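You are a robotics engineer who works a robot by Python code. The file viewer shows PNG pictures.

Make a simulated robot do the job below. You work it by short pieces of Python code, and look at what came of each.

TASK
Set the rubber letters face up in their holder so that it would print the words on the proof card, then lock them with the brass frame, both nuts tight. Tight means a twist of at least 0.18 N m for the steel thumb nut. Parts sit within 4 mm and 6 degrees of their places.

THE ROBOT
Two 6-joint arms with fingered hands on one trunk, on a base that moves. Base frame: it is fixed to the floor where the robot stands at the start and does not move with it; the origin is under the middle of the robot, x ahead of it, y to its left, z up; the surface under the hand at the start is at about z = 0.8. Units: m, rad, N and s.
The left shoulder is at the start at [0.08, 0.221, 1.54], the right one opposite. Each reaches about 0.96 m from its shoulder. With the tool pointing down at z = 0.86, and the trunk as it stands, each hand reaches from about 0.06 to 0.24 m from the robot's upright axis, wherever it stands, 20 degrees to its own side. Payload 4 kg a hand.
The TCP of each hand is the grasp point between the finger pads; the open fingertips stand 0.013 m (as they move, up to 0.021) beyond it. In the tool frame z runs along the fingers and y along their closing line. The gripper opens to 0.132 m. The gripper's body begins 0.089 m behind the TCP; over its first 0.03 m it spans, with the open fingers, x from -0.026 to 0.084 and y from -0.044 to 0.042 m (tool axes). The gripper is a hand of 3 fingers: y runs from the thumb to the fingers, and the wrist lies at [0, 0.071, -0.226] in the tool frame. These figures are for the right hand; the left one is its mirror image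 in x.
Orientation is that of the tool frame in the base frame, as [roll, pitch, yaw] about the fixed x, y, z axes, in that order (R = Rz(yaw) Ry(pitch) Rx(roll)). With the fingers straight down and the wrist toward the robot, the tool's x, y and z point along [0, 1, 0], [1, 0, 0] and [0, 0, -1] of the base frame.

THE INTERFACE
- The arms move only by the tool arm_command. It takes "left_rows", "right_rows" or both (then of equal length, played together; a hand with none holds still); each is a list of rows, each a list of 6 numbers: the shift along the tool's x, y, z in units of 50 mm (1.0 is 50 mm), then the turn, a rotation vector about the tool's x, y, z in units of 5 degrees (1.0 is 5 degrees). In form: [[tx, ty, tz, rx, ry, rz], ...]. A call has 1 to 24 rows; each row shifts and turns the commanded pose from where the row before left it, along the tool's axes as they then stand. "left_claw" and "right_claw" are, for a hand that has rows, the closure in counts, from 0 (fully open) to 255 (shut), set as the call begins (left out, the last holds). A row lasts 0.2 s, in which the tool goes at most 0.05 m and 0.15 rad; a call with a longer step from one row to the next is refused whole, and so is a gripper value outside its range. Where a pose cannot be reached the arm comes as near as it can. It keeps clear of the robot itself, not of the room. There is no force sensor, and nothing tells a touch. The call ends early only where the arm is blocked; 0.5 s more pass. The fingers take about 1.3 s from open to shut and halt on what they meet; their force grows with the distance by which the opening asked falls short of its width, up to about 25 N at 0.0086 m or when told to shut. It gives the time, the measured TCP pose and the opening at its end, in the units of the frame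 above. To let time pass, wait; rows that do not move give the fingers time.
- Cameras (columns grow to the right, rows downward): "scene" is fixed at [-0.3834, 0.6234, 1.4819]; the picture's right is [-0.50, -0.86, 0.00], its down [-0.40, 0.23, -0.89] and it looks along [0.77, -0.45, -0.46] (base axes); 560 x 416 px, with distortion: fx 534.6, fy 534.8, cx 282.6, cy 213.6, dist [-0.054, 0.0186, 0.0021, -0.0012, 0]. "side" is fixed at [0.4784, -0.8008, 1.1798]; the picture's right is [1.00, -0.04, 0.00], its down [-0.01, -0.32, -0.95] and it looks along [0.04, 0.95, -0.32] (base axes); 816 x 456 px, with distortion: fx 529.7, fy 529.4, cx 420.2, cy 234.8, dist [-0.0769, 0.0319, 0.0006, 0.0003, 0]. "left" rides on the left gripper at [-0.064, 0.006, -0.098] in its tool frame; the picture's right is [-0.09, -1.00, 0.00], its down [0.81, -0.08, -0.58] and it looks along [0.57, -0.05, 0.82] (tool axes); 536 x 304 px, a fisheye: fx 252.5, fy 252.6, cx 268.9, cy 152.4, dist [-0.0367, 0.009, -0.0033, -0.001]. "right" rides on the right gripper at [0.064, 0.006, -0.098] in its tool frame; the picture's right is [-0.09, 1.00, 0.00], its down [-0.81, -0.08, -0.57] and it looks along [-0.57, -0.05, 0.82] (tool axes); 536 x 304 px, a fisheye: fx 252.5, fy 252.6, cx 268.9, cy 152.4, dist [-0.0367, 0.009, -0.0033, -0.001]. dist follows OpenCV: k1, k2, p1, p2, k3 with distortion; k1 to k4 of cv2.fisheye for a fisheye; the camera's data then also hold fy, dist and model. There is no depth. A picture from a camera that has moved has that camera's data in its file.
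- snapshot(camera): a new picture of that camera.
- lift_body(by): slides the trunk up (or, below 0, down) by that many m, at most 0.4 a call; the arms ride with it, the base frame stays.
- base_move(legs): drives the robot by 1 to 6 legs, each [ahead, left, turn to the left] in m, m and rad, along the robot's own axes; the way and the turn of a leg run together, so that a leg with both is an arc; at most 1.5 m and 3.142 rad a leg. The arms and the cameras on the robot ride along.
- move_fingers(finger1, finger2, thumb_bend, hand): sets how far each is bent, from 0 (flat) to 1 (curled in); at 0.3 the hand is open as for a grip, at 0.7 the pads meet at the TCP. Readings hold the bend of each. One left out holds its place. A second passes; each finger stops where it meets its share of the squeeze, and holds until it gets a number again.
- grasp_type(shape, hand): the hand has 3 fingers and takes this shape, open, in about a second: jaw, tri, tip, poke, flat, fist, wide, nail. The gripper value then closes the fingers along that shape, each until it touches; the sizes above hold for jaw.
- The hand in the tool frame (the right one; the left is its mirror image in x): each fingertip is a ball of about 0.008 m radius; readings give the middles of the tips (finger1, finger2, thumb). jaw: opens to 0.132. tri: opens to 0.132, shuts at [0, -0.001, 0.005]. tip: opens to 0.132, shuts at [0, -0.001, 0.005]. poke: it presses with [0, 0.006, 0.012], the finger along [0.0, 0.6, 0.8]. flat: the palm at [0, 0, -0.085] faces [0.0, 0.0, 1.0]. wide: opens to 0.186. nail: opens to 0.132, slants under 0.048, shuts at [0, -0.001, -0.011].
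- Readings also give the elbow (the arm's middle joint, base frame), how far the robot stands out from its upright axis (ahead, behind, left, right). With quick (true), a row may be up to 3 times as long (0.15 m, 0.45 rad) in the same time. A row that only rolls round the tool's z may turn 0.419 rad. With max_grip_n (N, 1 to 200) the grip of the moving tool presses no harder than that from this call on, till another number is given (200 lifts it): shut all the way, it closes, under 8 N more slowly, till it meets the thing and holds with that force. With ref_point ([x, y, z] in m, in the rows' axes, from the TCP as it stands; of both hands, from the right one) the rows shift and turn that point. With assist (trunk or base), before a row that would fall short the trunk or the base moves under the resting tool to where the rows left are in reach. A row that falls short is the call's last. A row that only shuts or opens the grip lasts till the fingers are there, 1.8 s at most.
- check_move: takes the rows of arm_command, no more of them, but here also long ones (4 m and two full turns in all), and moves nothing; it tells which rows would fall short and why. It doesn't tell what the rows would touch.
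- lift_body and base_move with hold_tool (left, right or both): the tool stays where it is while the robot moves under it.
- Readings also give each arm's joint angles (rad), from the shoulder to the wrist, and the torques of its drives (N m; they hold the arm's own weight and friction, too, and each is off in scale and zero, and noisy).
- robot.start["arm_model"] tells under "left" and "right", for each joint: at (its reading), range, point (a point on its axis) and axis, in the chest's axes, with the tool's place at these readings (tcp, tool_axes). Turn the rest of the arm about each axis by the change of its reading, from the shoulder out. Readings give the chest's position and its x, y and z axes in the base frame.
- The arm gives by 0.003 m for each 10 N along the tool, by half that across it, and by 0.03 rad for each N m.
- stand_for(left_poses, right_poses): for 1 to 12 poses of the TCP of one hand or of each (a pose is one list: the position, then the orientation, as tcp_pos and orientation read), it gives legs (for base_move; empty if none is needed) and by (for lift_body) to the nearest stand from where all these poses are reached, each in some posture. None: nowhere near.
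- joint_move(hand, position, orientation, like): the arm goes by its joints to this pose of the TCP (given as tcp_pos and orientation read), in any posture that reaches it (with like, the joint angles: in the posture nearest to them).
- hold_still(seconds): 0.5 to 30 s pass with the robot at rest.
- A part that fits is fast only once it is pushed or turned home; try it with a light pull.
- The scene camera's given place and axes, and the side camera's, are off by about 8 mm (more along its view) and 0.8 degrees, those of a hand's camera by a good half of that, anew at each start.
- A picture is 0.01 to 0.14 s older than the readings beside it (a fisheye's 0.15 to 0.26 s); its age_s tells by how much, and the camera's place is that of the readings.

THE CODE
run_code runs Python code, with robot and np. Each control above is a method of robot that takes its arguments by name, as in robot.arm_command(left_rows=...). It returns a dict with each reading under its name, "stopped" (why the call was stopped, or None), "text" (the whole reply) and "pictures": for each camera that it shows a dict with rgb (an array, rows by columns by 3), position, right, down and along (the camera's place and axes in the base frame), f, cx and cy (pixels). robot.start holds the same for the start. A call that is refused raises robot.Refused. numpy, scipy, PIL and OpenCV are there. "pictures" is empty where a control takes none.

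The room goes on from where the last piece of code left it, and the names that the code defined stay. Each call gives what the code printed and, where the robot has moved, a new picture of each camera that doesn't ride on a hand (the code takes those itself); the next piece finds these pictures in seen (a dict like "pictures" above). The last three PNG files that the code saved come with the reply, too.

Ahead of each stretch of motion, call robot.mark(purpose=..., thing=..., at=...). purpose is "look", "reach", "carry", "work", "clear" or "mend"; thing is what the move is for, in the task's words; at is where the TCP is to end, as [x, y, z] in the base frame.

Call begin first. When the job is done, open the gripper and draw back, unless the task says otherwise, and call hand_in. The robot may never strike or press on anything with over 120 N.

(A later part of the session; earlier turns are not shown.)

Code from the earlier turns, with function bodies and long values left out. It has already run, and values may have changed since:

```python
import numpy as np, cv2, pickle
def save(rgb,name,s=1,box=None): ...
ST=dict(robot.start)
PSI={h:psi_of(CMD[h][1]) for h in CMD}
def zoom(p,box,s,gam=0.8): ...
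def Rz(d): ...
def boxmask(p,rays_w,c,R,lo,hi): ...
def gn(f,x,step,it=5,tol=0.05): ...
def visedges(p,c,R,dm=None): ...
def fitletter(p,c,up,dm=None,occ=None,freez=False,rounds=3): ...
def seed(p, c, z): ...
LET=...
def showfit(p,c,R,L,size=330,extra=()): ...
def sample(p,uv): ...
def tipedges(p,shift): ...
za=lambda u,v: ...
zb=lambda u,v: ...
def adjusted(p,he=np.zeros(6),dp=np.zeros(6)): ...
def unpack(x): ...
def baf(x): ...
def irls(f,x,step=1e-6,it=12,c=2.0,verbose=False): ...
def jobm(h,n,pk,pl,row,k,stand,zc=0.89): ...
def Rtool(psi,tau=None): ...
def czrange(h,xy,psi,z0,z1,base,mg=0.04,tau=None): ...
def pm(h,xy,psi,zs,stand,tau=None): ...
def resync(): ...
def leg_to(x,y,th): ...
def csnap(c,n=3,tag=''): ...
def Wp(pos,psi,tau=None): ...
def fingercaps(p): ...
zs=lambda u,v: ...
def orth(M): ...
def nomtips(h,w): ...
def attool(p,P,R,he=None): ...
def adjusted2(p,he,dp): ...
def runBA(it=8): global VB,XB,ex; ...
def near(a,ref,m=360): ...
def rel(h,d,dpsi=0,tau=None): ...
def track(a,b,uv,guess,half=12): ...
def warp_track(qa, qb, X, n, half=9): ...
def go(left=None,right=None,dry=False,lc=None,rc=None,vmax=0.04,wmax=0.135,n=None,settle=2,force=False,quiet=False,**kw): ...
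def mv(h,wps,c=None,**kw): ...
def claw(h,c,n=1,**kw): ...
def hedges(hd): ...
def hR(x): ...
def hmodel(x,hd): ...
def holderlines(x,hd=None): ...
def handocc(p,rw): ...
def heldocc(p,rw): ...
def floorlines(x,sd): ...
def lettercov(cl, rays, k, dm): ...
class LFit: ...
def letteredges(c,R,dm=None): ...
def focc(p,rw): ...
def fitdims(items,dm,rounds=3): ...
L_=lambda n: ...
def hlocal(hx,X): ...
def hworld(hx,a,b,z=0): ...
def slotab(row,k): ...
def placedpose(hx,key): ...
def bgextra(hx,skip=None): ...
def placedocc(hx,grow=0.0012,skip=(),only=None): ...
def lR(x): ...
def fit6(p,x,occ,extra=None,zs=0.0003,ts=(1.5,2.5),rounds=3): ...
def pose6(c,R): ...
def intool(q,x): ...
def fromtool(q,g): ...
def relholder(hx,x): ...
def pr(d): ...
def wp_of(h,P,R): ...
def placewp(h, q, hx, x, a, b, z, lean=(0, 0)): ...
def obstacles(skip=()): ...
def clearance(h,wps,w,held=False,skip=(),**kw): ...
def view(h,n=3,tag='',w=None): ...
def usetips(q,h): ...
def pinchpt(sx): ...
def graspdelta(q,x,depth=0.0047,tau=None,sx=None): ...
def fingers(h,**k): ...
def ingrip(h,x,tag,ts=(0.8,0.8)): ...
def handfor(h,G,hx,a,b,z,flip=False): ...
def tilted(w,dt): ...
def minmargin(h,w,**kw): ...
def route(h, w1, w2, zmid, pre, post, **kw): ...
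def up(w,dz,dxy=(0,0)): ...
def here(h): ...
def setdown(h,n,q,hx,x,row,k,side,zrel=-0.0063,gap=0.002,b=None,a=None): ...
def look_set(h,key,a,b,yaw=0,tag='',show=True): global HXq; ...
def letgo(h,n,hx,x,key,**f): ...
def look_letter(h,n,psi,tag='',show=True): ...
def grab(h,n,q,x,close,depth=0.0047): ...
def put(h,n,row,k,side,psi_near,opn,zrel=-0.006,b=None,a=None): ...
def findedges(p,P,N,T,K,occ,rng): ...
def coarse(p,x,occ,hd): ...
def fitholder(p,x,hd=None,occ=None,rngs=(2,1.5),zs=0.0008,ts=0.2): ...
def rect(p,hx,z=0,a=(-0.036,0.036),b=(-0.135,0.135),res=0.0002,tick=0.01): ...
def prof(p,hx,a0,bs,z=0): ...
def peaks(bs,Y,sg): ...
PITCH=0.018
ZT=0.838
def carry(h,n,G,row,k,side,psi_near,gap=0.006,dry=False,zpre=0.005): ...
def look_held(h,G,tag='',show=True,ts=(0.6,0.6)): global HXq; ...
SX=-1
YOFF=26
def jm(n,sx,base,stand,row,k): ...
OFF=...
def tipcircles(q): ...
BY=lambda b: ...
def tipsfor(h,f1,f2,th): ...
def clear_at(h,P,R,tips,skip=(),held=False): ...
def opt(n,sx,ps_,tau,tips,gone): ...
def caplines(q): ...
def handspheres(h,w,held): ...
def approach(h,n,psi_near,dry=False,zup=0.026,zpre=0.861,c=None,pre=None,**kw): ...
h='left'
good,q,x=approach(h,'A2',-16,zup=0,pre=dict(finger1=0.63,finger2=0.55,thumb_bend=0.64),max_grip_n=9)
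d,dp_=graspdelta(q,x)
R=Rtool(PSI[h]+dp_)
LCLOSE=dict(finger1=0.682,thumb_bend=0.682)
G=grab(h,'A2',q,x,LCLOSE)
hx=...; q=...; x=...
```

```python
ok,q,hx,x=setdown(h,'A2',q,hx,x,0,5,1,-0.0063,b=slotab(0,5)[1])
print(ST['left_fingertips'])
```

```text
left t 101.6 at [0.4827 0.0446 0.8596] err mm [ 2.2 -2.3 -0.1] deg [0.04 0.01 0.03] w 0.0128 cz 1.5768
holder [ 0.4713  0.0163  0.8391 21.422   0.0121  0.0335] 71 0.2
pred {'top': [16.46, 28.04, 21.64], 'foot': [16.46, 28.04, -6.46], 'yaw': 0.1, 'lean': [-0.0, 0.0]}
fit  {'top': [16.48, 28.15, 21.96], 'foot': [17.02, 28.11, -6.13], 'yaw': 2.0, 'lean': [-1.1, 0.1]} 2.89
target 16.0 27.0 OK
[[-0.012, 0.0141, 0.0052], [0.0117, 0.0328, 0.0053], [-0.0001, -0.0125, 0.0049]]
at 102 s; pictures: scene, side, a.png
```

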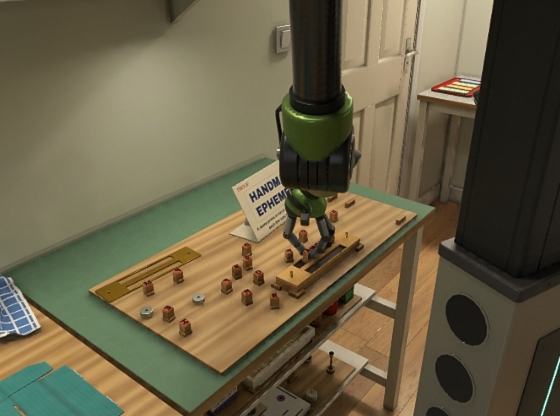

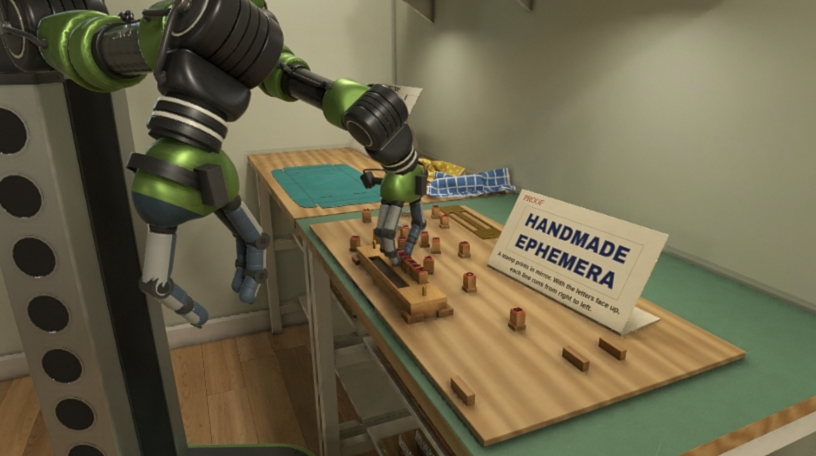

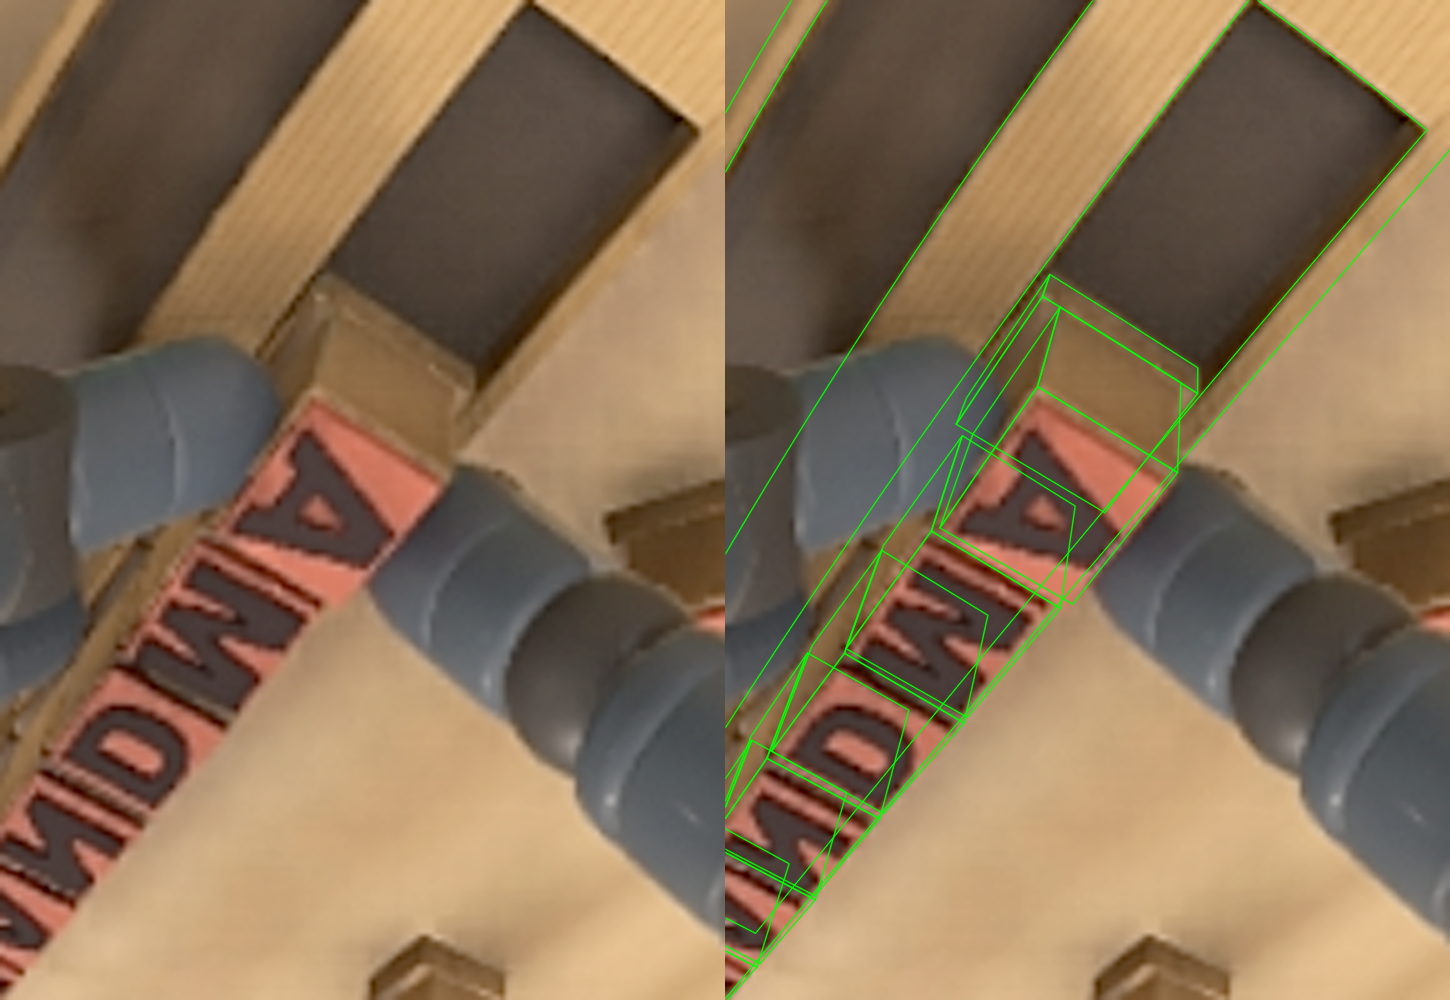

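```python
wp=placewp(h,q,hx,x,0.0164,0.0268,-0.0065)
robot.mark(purpose='carry',thing='rubber letter A up to its neighbour in the slot',at=wp[0].round(4).tolist())
mv(h,[wp],n=2,settle=2)
q,hx,x=look_held(h,intool(q,x),'inA2b')
LOPEN=dict(finger1=0.63,thumb_bend=0.64)
d=relholder(hx,x)
if abs(d['foot'][1]-0.027)<0.0012 and np.abs(d['lean']).max()<2.5: q,hx,x=letgo(h,'A2',hx,x,(0,5),**LOPEN)
```

```text
left t 102.7 at [0.4831 0.0438 0.8585] err mm [ 2.3 -1.6 -0.7] deg [ 0.17 -0.17 -0.09] w 0.0128 cz 1.5768
holder [ 0.4714  0.0169  0.8391 21.4382  0.0071  0.0165] 62 0.2
pred {'top': [16.38, 26.32, 21.31], 'foot': [16.42, 26.33, -6.79], 'yaw': -0.1, 'lean': [-0.1, -0.0]}
fit  {'top': [16.31, 26.49, 21.61], 'foot': [16.51, 26.24, -6.49], 'yaw': -0.1, 'lean': [-0.4, 0.5]} 2.88
fingers t 103.6 [[-0.0125, 0.0201, 0.0056], [0.0117, 0.0328, 0.0053], [-0.0002, -0.0193, 0.0036]] [0.63, 0.55, 0.63] None
set (0, 5) {'top': [16.6, 26.2, 21.06], 'foot': [16.71, 26.56, -7.04], 'yaw': 4.0, 'lean': [-0.2, -0.7]} 3.05
at 104 s; pictures: scene, side, a.png, b.png
```

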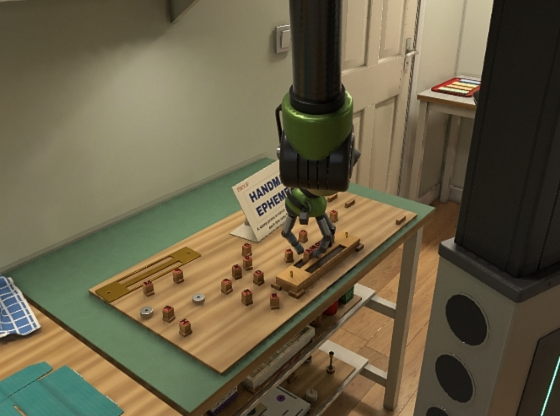

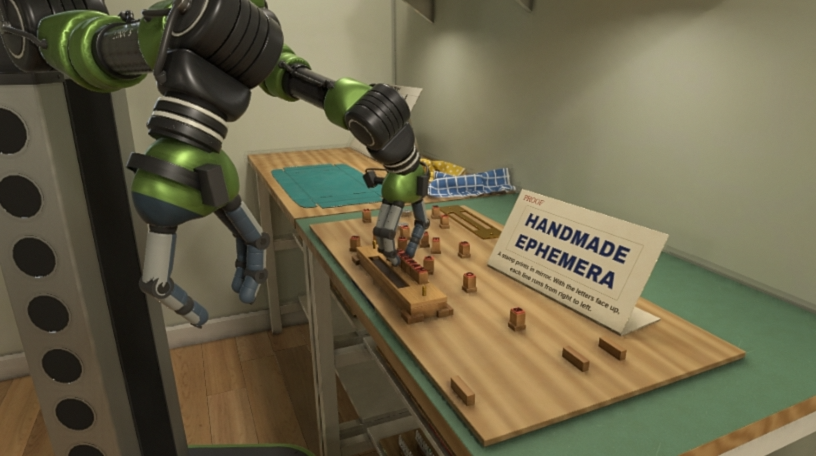

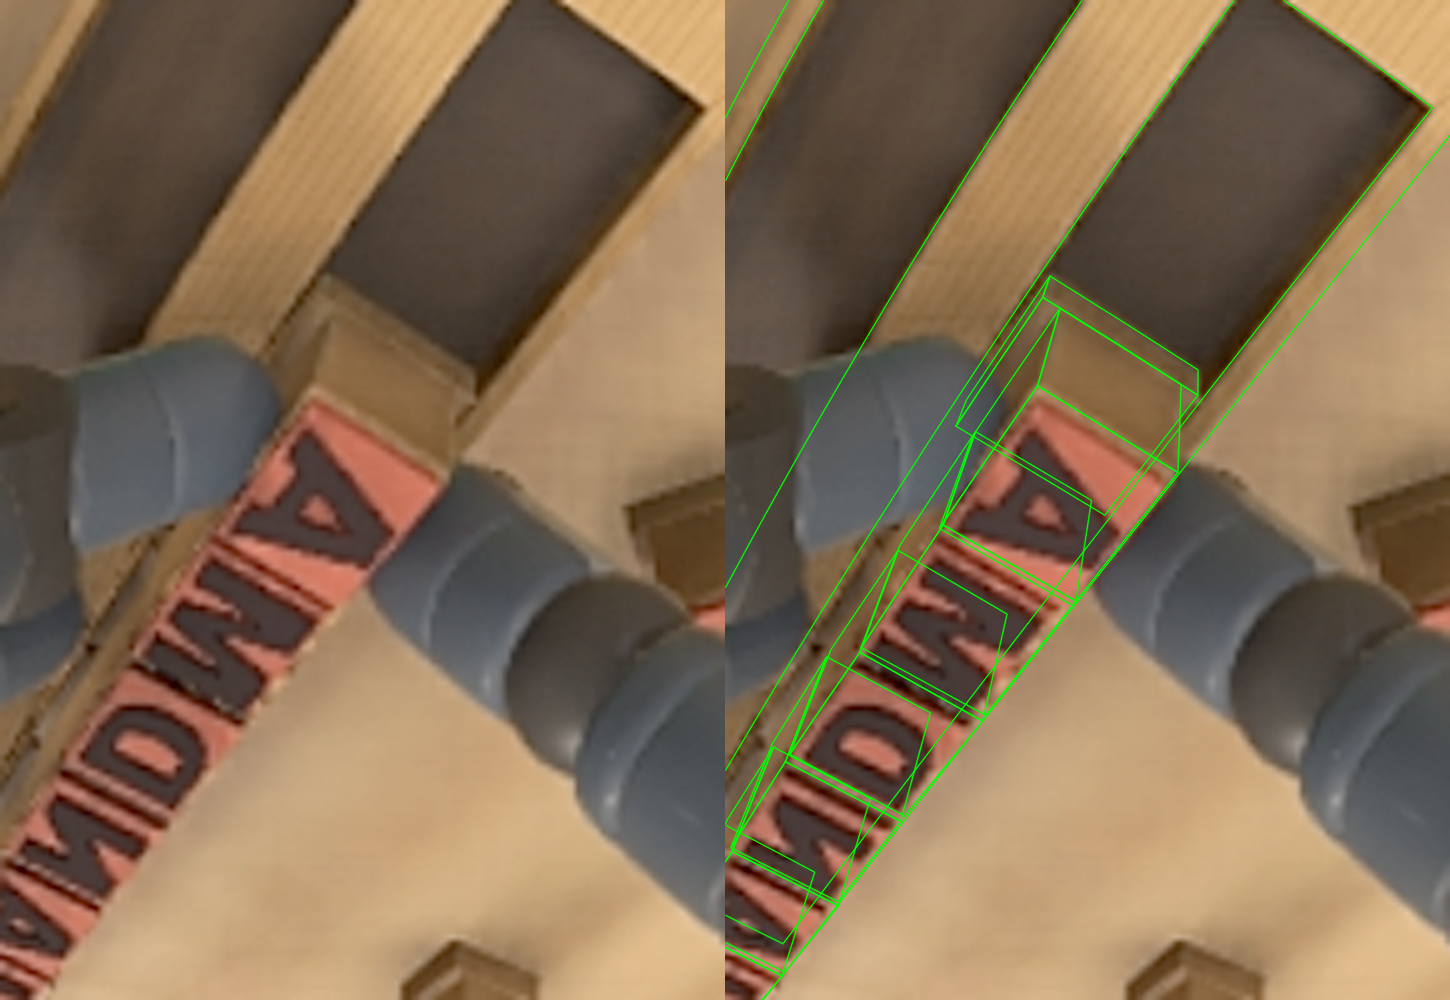

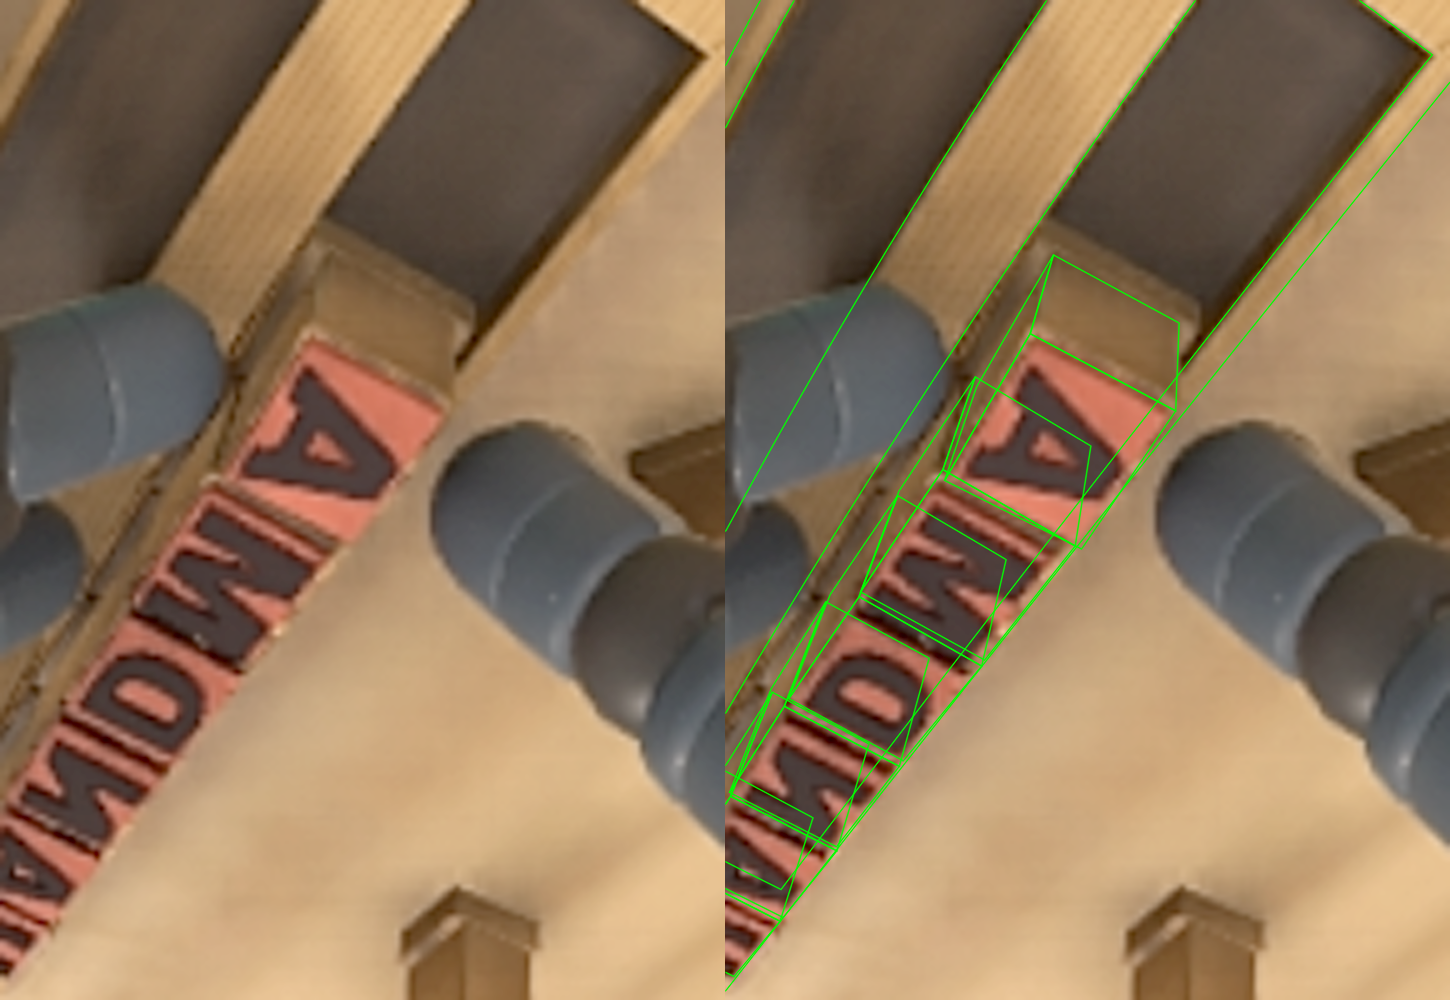

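```python
opt('D2',-1,43,5,ST['left_fingertips'],[]); opt('D2',-1,43,3,ST['left_fingertips'],[])
TAU=3.0
good,q,x=approach(h,'D2',43)
if good:
    d,dp_=graspdelta(q,x); print(clear_at(h,q['tcp']+d,Rtool(PSI[h]+dp_),ST[h+'_fingertips']))
```

```text
D2 sx -1 psi 43 tau 5 margin 0.244 [('holder', 4.4, 11), ('E2', 5.7, 2), ('stud', 9.8, 12)]
D2 sx -1 psi 43 tau 3 margin 0.223 [('E2', 4.5, 2), ('holder', 4.9, 11), ('stud', 11.7, 12)]
route margin 0.06 lean 4 bulge 0.015
left rows 25 least margin 0.061 joint 5 row 15 jump 0.11 end [-0.16  0.08  0.    1.25  0.5  -1.75  0.88] min q4 1.19
[((0, 5), 2.8, 0), ((0, 3), 7.2, 0), ((0, 4), 7.5, 0), ('D2', 13.2, 59)] every row is in reach
left t 110.1 at [0.4788 0.1774 0.8617] err mm [ 1.5 -0.9  0.4] deg [ 0.08 -0.18 -0.13] w 0.0259 cz 1.5774
D2 [ 0.4836  0.1722  0.8385 16.042 ] res 2.58 vs map mm [-0.8 -0.2] -0.6 delta [ -0.4  -0.6 -23.4] -0.6
[('D2', 4.1, 0), ('holder', 4.5, 11), ('E2', 5.0, 2)]
at 110 s; pictures: scene, side, a.png
```

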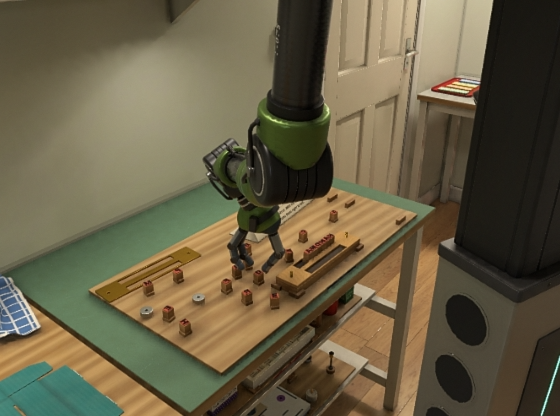

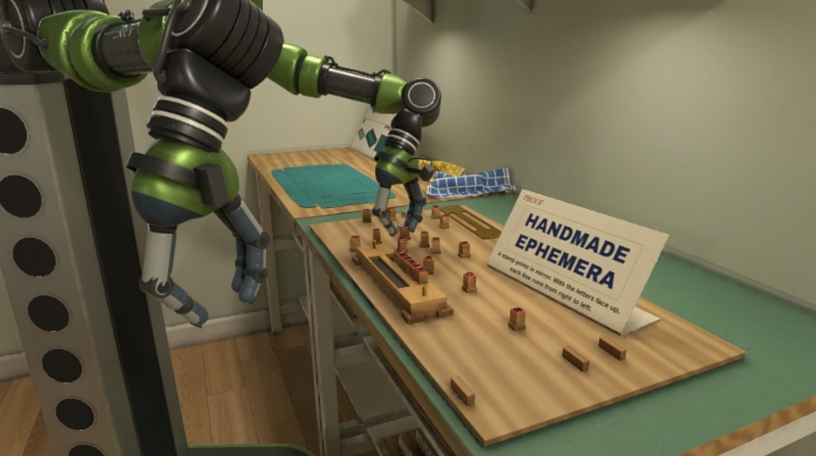

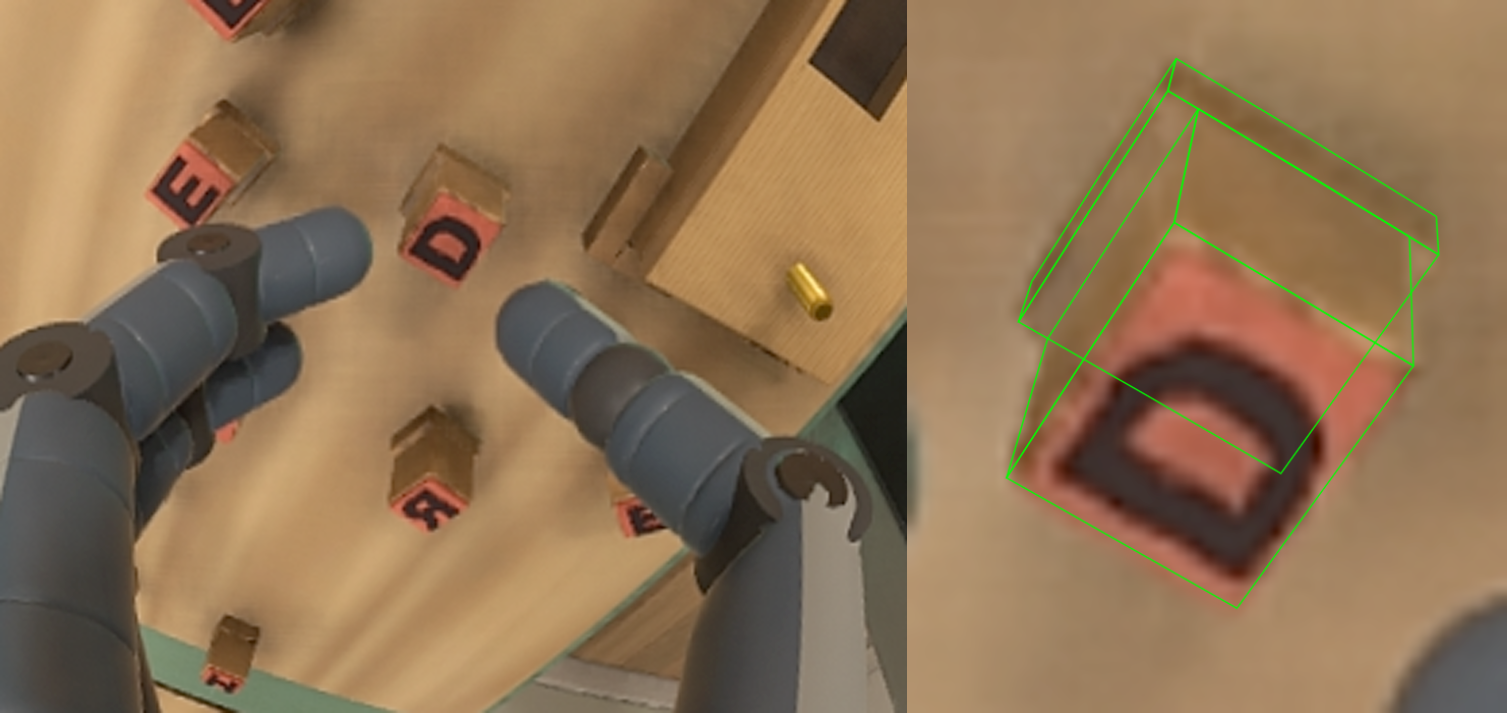

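```python
def pinchpt(sx): return np.array([sx*0.0064,0.0009,0.0047])
G=grab(h,'D2',q,x,LCLOSE)
```

```text
left t 111.0 at [0.4788 0.1771 0.8391] err mm [ 2.3 -0.5  1.2] deg [-0.04 -0.13 -0.04] w 0.0259 cz 1.5774
before closing [ 0.4 -1.   0.5] 0.8376 2.57
fingers t 112.4 [[-0.0122, 0.013, 0.0056], [0.0117, 0.0328, 0.0053], [-0.0004, -0.0119, 0.0039]] [0.66, 0.55, 0.68] None
grip [-5.43  0.81  0.41] yaw in hand -28.6 lean [-1.2  1.1] 2.64
at 112 s; pictures: scene, side, b.png
```

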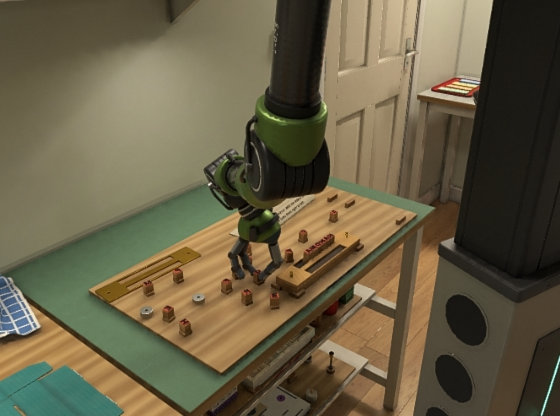

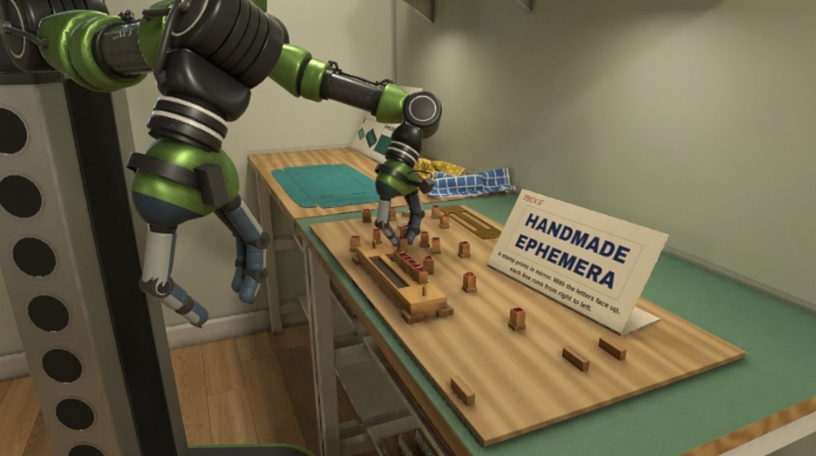

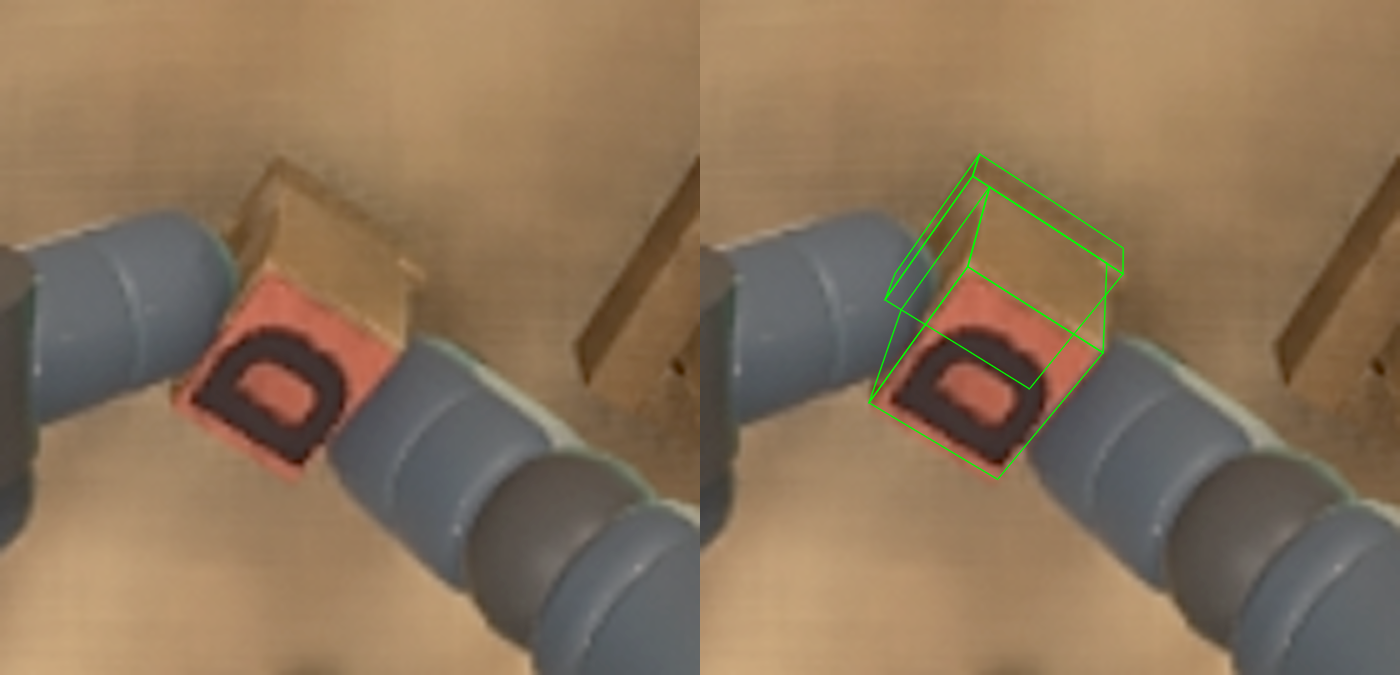

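```python
w=carry(h,'D2',G,0,6,1,-132.6,gap=0.005)
if 'D2' not in LET:
    q,hx,x=look_held(h,G,'placeD2'); print((intool(q,x)[0]*1000).round(2))
```

```text
route margin 0.07 lean 8 bulge 0.015
left rows 25 least margin 0.066 joint 5 row 8 jump 0.12 end [-0.69  0.07  0.    1.3  -0.63 -1.39 -1.46] min q4 1.25
[('holder', 4.2, 59), ((0, 5), 7.5, 59), ((0, 4), 9.1, 59), ('E2', 14.7, 0)] every row is in reach
left t 118.5 at [0.4734 0.0663 0.8712] err mm [ 2.3 -1.4  0.4] deg [-0.08  0.24  0.08] w 0.0129 cz 1.5774
holder [ 0.4712  0.0173  0.838  21.4268 -0.058   0.032 ] 65 0.11
pred {'top': [16.56, 49.56, 33.09], 'foot': [16.52, 49.59, 4.99], 'yaw': 0.1, 'lean': [0.1, -0.1]}
fit  {'top': [15.42, 49.63, 33.32], 'foot': [16.09, 48.92, 5.24], 'yaw': -0.3, 'lean': [-1.4, 1.5]} 2.92
[-6.04  1.79  0.26]
at 119 s; pictures: scene, side, a.png
```

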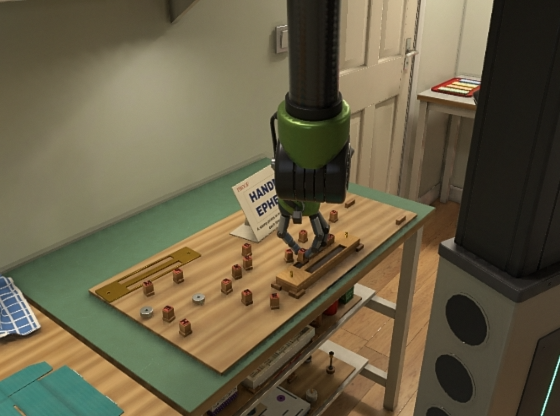

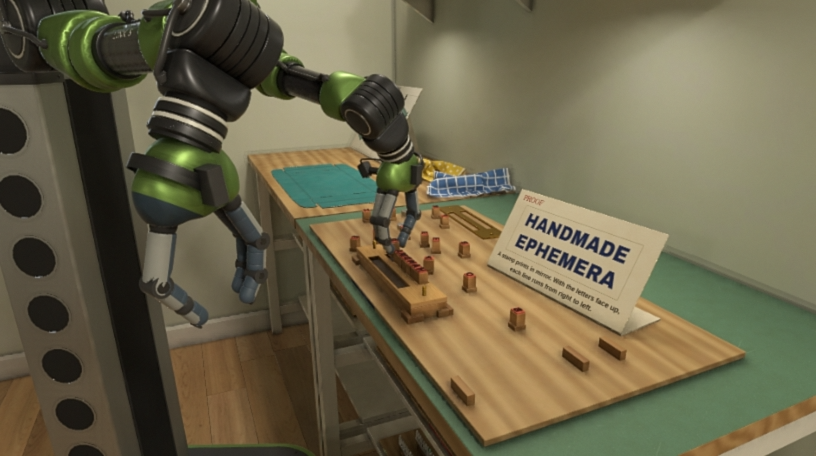

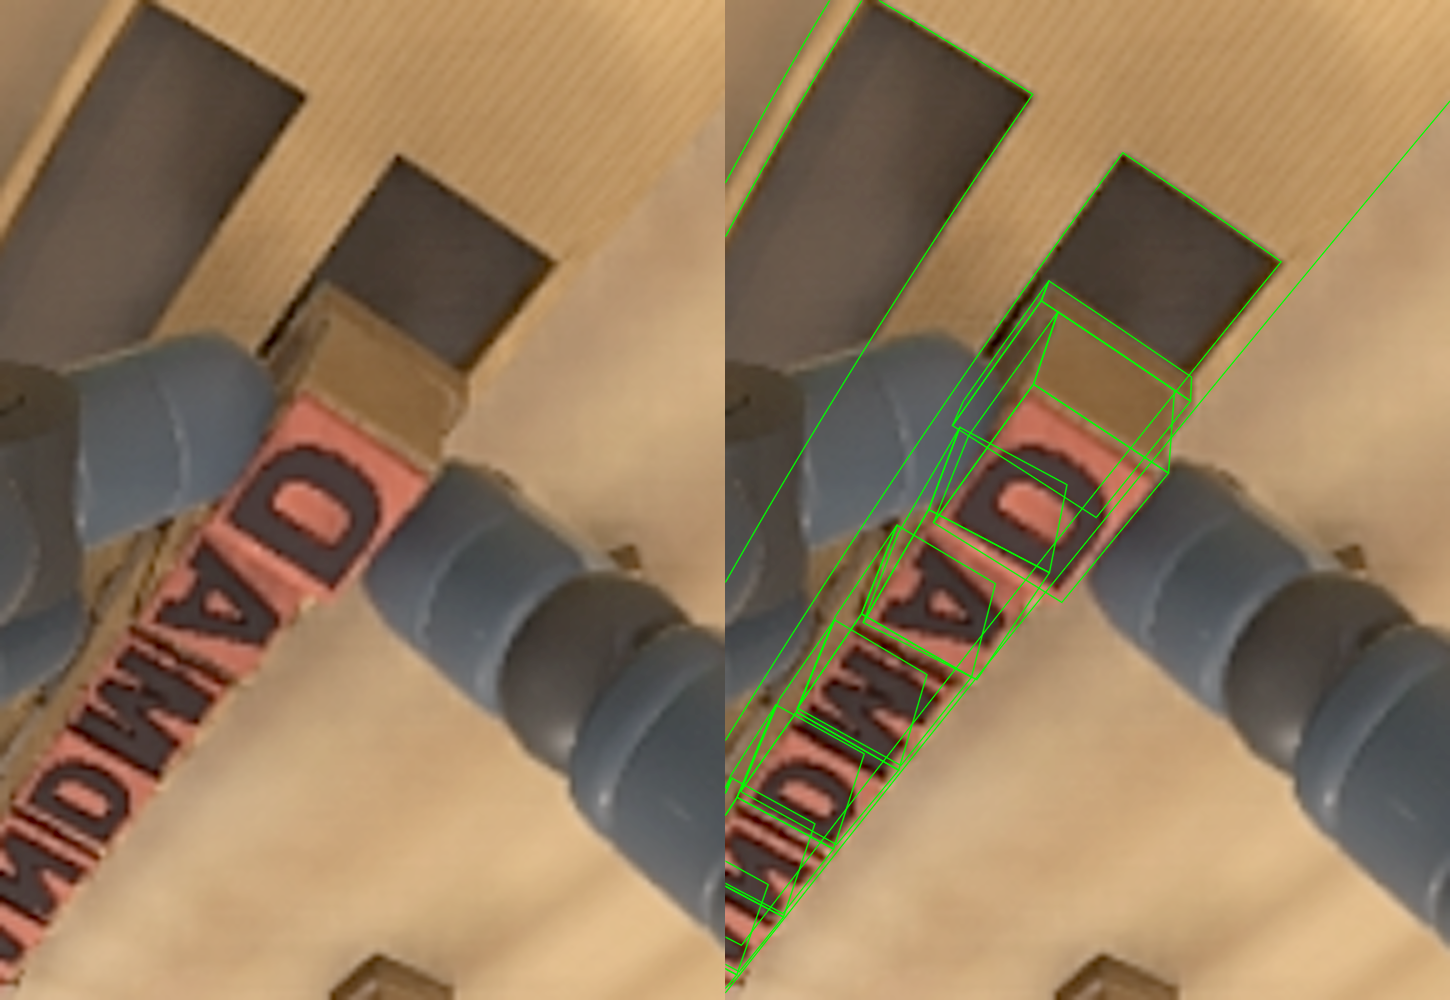

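```python
ok,q,hx,x=setdown(h,'D2',q,hx,x,0,6,1,-0.0065,gap=0.0028,b=0.0437,a=0.0162)
if ok: q,hx,x=letgo(h,'D2',hx,x,(0,6),**LOPEN)
```

```text
left t 120.2 at [0.476  0.0612 0.8582] err mm [ 2.  -1.3 -0.6] deg [ 0.15 -0.    0.17] w 0.0129 cz 1.5772
holder [ 0.4708  0.0168  0.8384 21.2751 -0.0021  0.0341] 69 0.12
pred {'top': [16.49, 43.94, 20.5], 'foot': [16.57, 43.94, -7.6], 'yaw': 0.2, 'lean': [-0.2, -0.0]}
fit  {'top': [16.47, 44.12, 20.72], 'foot': [17.14, 43.71, -7.37], 'yaw': 1.7, 'lean': [-1.4, 0.8]} 2.9
target 16.2 43.7 OK
fingers t 121.1 [[-0.0113, 0.0183, 0.0057], [0.0117, 0.0328, 0.0053], [0.0003, -0.0186, 0.0038]] [0.63, 0.55, 0.64] None
set (0, 6) {'top': [16.71, 43.48, 20.83], 'foot': [16.8, 43.63, -7.27], 'yaw': 3.7, 'lean': [-0.2, -0.3]} 2.99
at 121 s; pictures: scene, side, a.png, b.png
```

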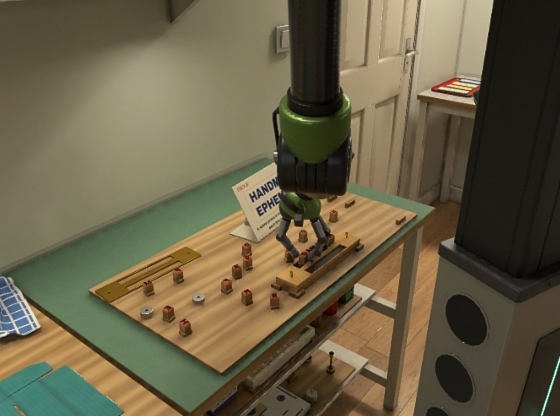

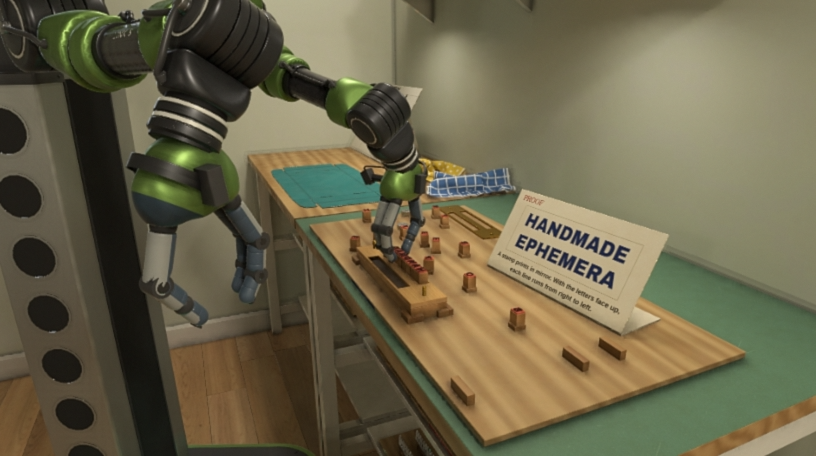

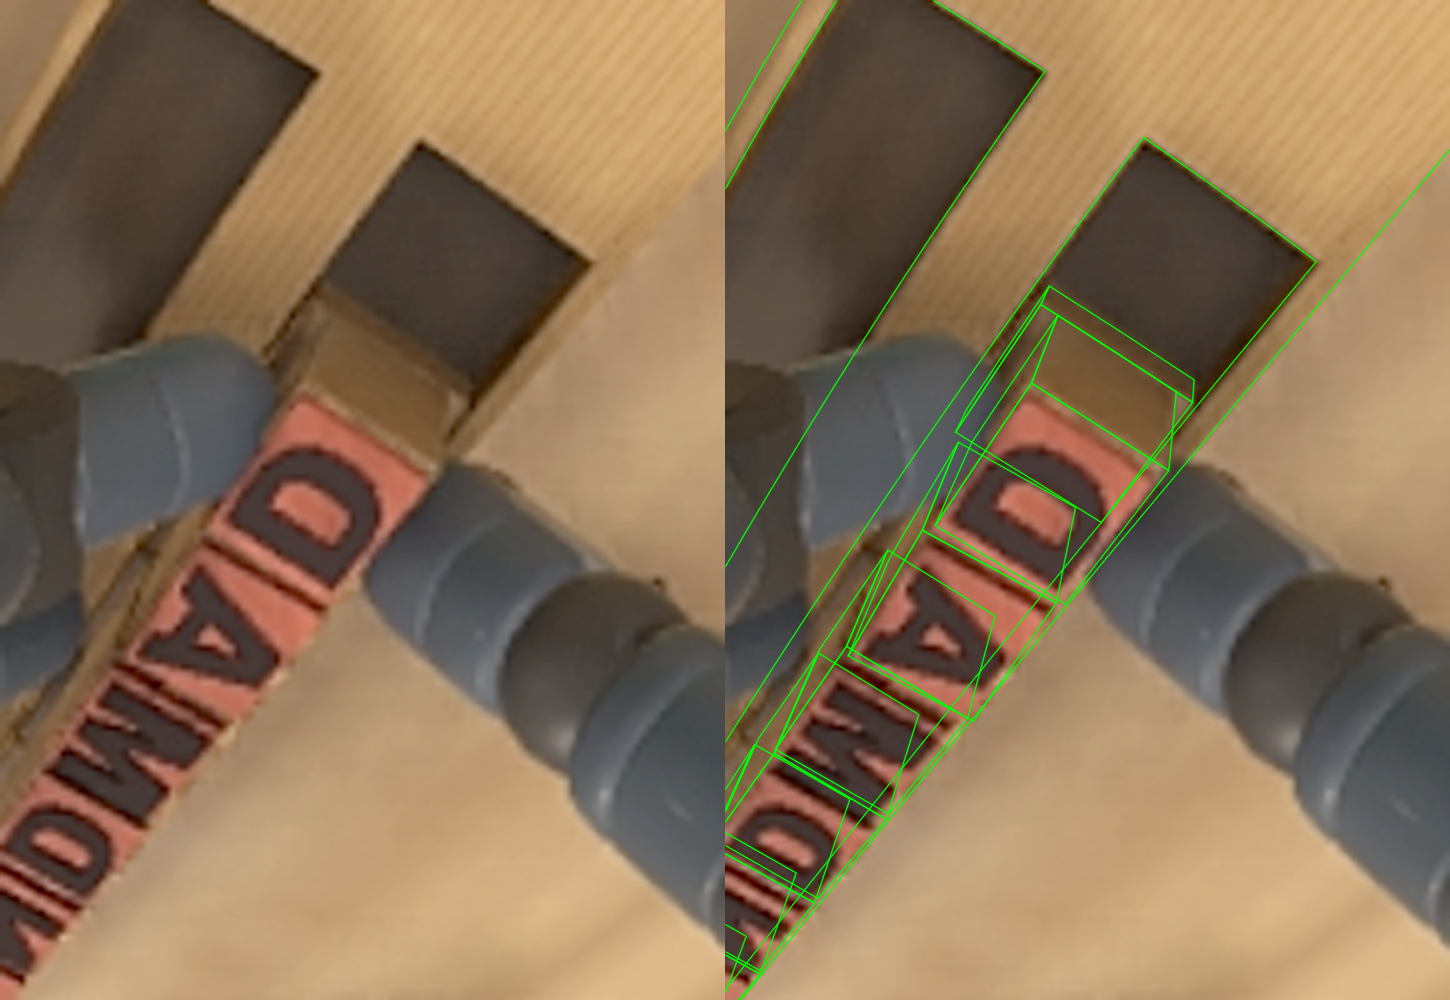

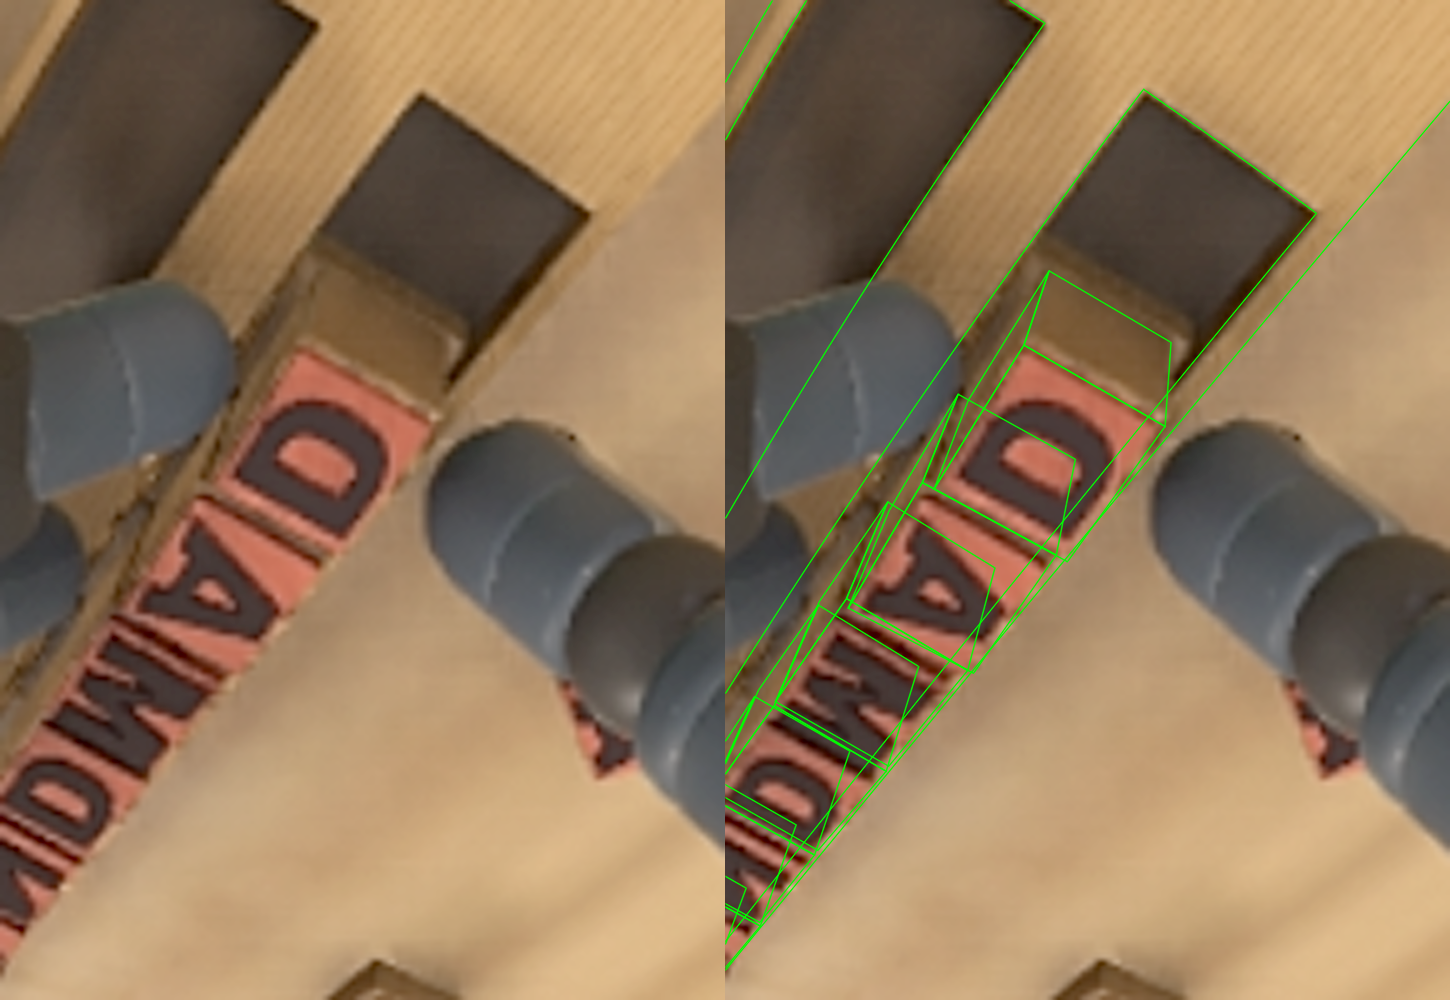

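```python
q=usetips(view(h,8,'row0'),h)
im=rect(q,hx,0.0211,(0.0,0.032),(-0.03,0.08)) 
print(im.shape)
save(im,'a.png',1)
```

```text
(160, 550, 3)
at 121 s; pictures: a.png
```

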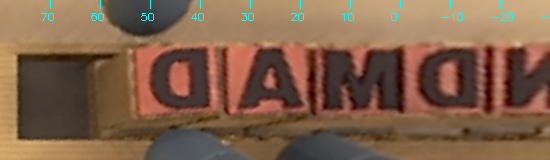

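```python
def showrow(q,hx,a=(0.0,0.032),b=(-0.03,0.08),name='a.png',res=0.00007,z=0.0211):
    im=np.ascontiguousarray(rect(q,hx,z,a,b,res))
    for aa in(0.016+0.0067,0.016-0.0067,-0.016+0.0067,-0.016-0.0067):
        r=int(round((a[1]-aa)/res)); 
        for c in range(0,im.shape[1],14): cv2.line(im,(c,r),(c+4,r),(0,255,0),1)
    for k in range(9):
        c=int(round((b[1]-(k-4)*PITCH)/res))
        for r in range(0,im.shape[0],14): cv2.line(im,(c,r),(c,r+4),(0,255,0),1)
    save(im,name,1); return im
_=showrow(q,hx)
```

```text
at 121 s; pictures: a.png
```

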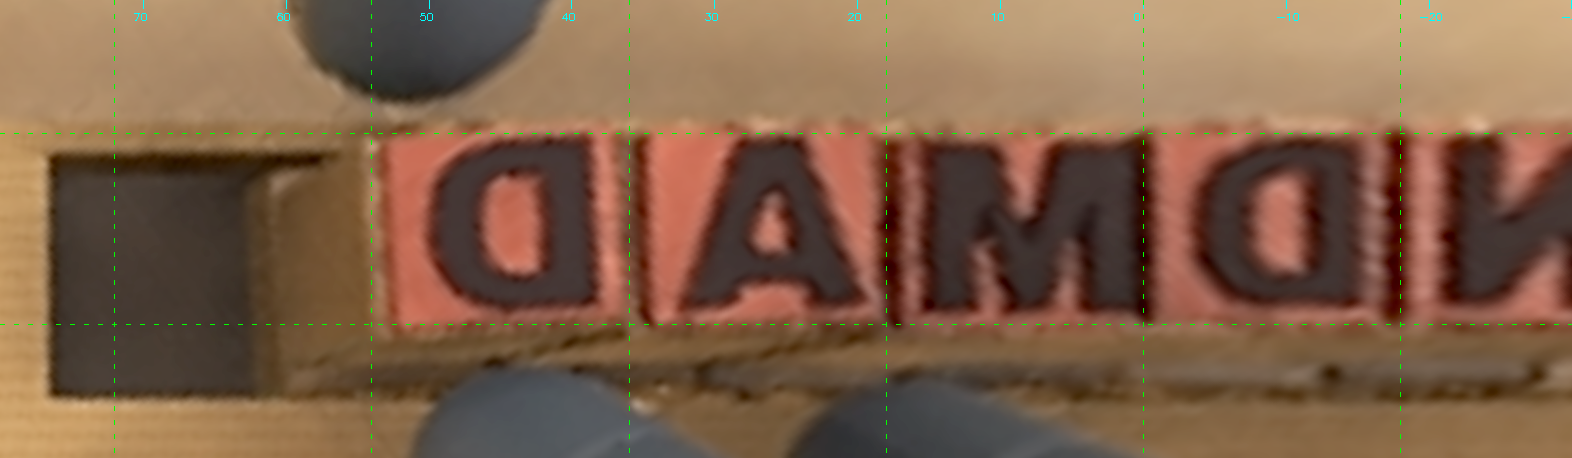

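```python
def pinchpt(sx): return np.array([sx*0.0064,0.0014,0.0047])
good,q,x=approach(h,'E2',31)
if good:
    d,dp_=graspdelta(q,x); cl=clear_at(h,q['tcp']+d,Rtool(PSI[h]+dp_),ST[h+'_fingertips']); print(cl)
    if cl[0][1]>1.5: G=grab(h,'E2',q,x,LCLOSE)
```

```text
route margin 0.06 lean 4 bulge 0.000
left rows 24 least margin 0.061 joint 5 row 16 jump 0.11 end [-0.09  0.23  0.    1.06  0.37 -1.82  0.62] min q4 1.06
[((0, 6), 1.8, 0), ((0, 4), 6.3, 0), ((0, 5), 6.4, 0), ('E2', 11.5, 59)] every row is in reach
left t 127.0 at [0.5237 0.2082 0.862 ] err mm [ 1.8 -1.2  0.7] deg [ 0.21 -0.02  0.07] w 0.0251 cz 1.5768
E2 [0.5279 0.2037 0.8385 1.9874] res 2.55 vs map mm [-0.6  0.1] -3.0 delta [ -0.3   0.4 -23.6] -3.0
[('E2', 3.2, 0), ('E4', 24.6, 0), ('F', 32.5, 10)]
left t 128.1 at [0.5243 0.2083 0.8375] err mm [ 2.7 -1.4 -0.2] deg [0.11 0.04 0.18] w 0.0251 cz 1.5768
before closing [-0.   0.2 -0.2] 0.8378 2.86
fingers t 129.4 [[-0.0112, 0.0127, 0.0065], [0.0117, 0.0328, 0.0053], [0.0002, -0.0113, 0.0039]] [0.67, 0.55, 0.68] None
grip [-5.77  0.33 -0.8 ] yaw in hand -28.7 lean [ 0.  -0.5] 2.65
at 129 s; pictures: scene, side, a.png, b.png
```

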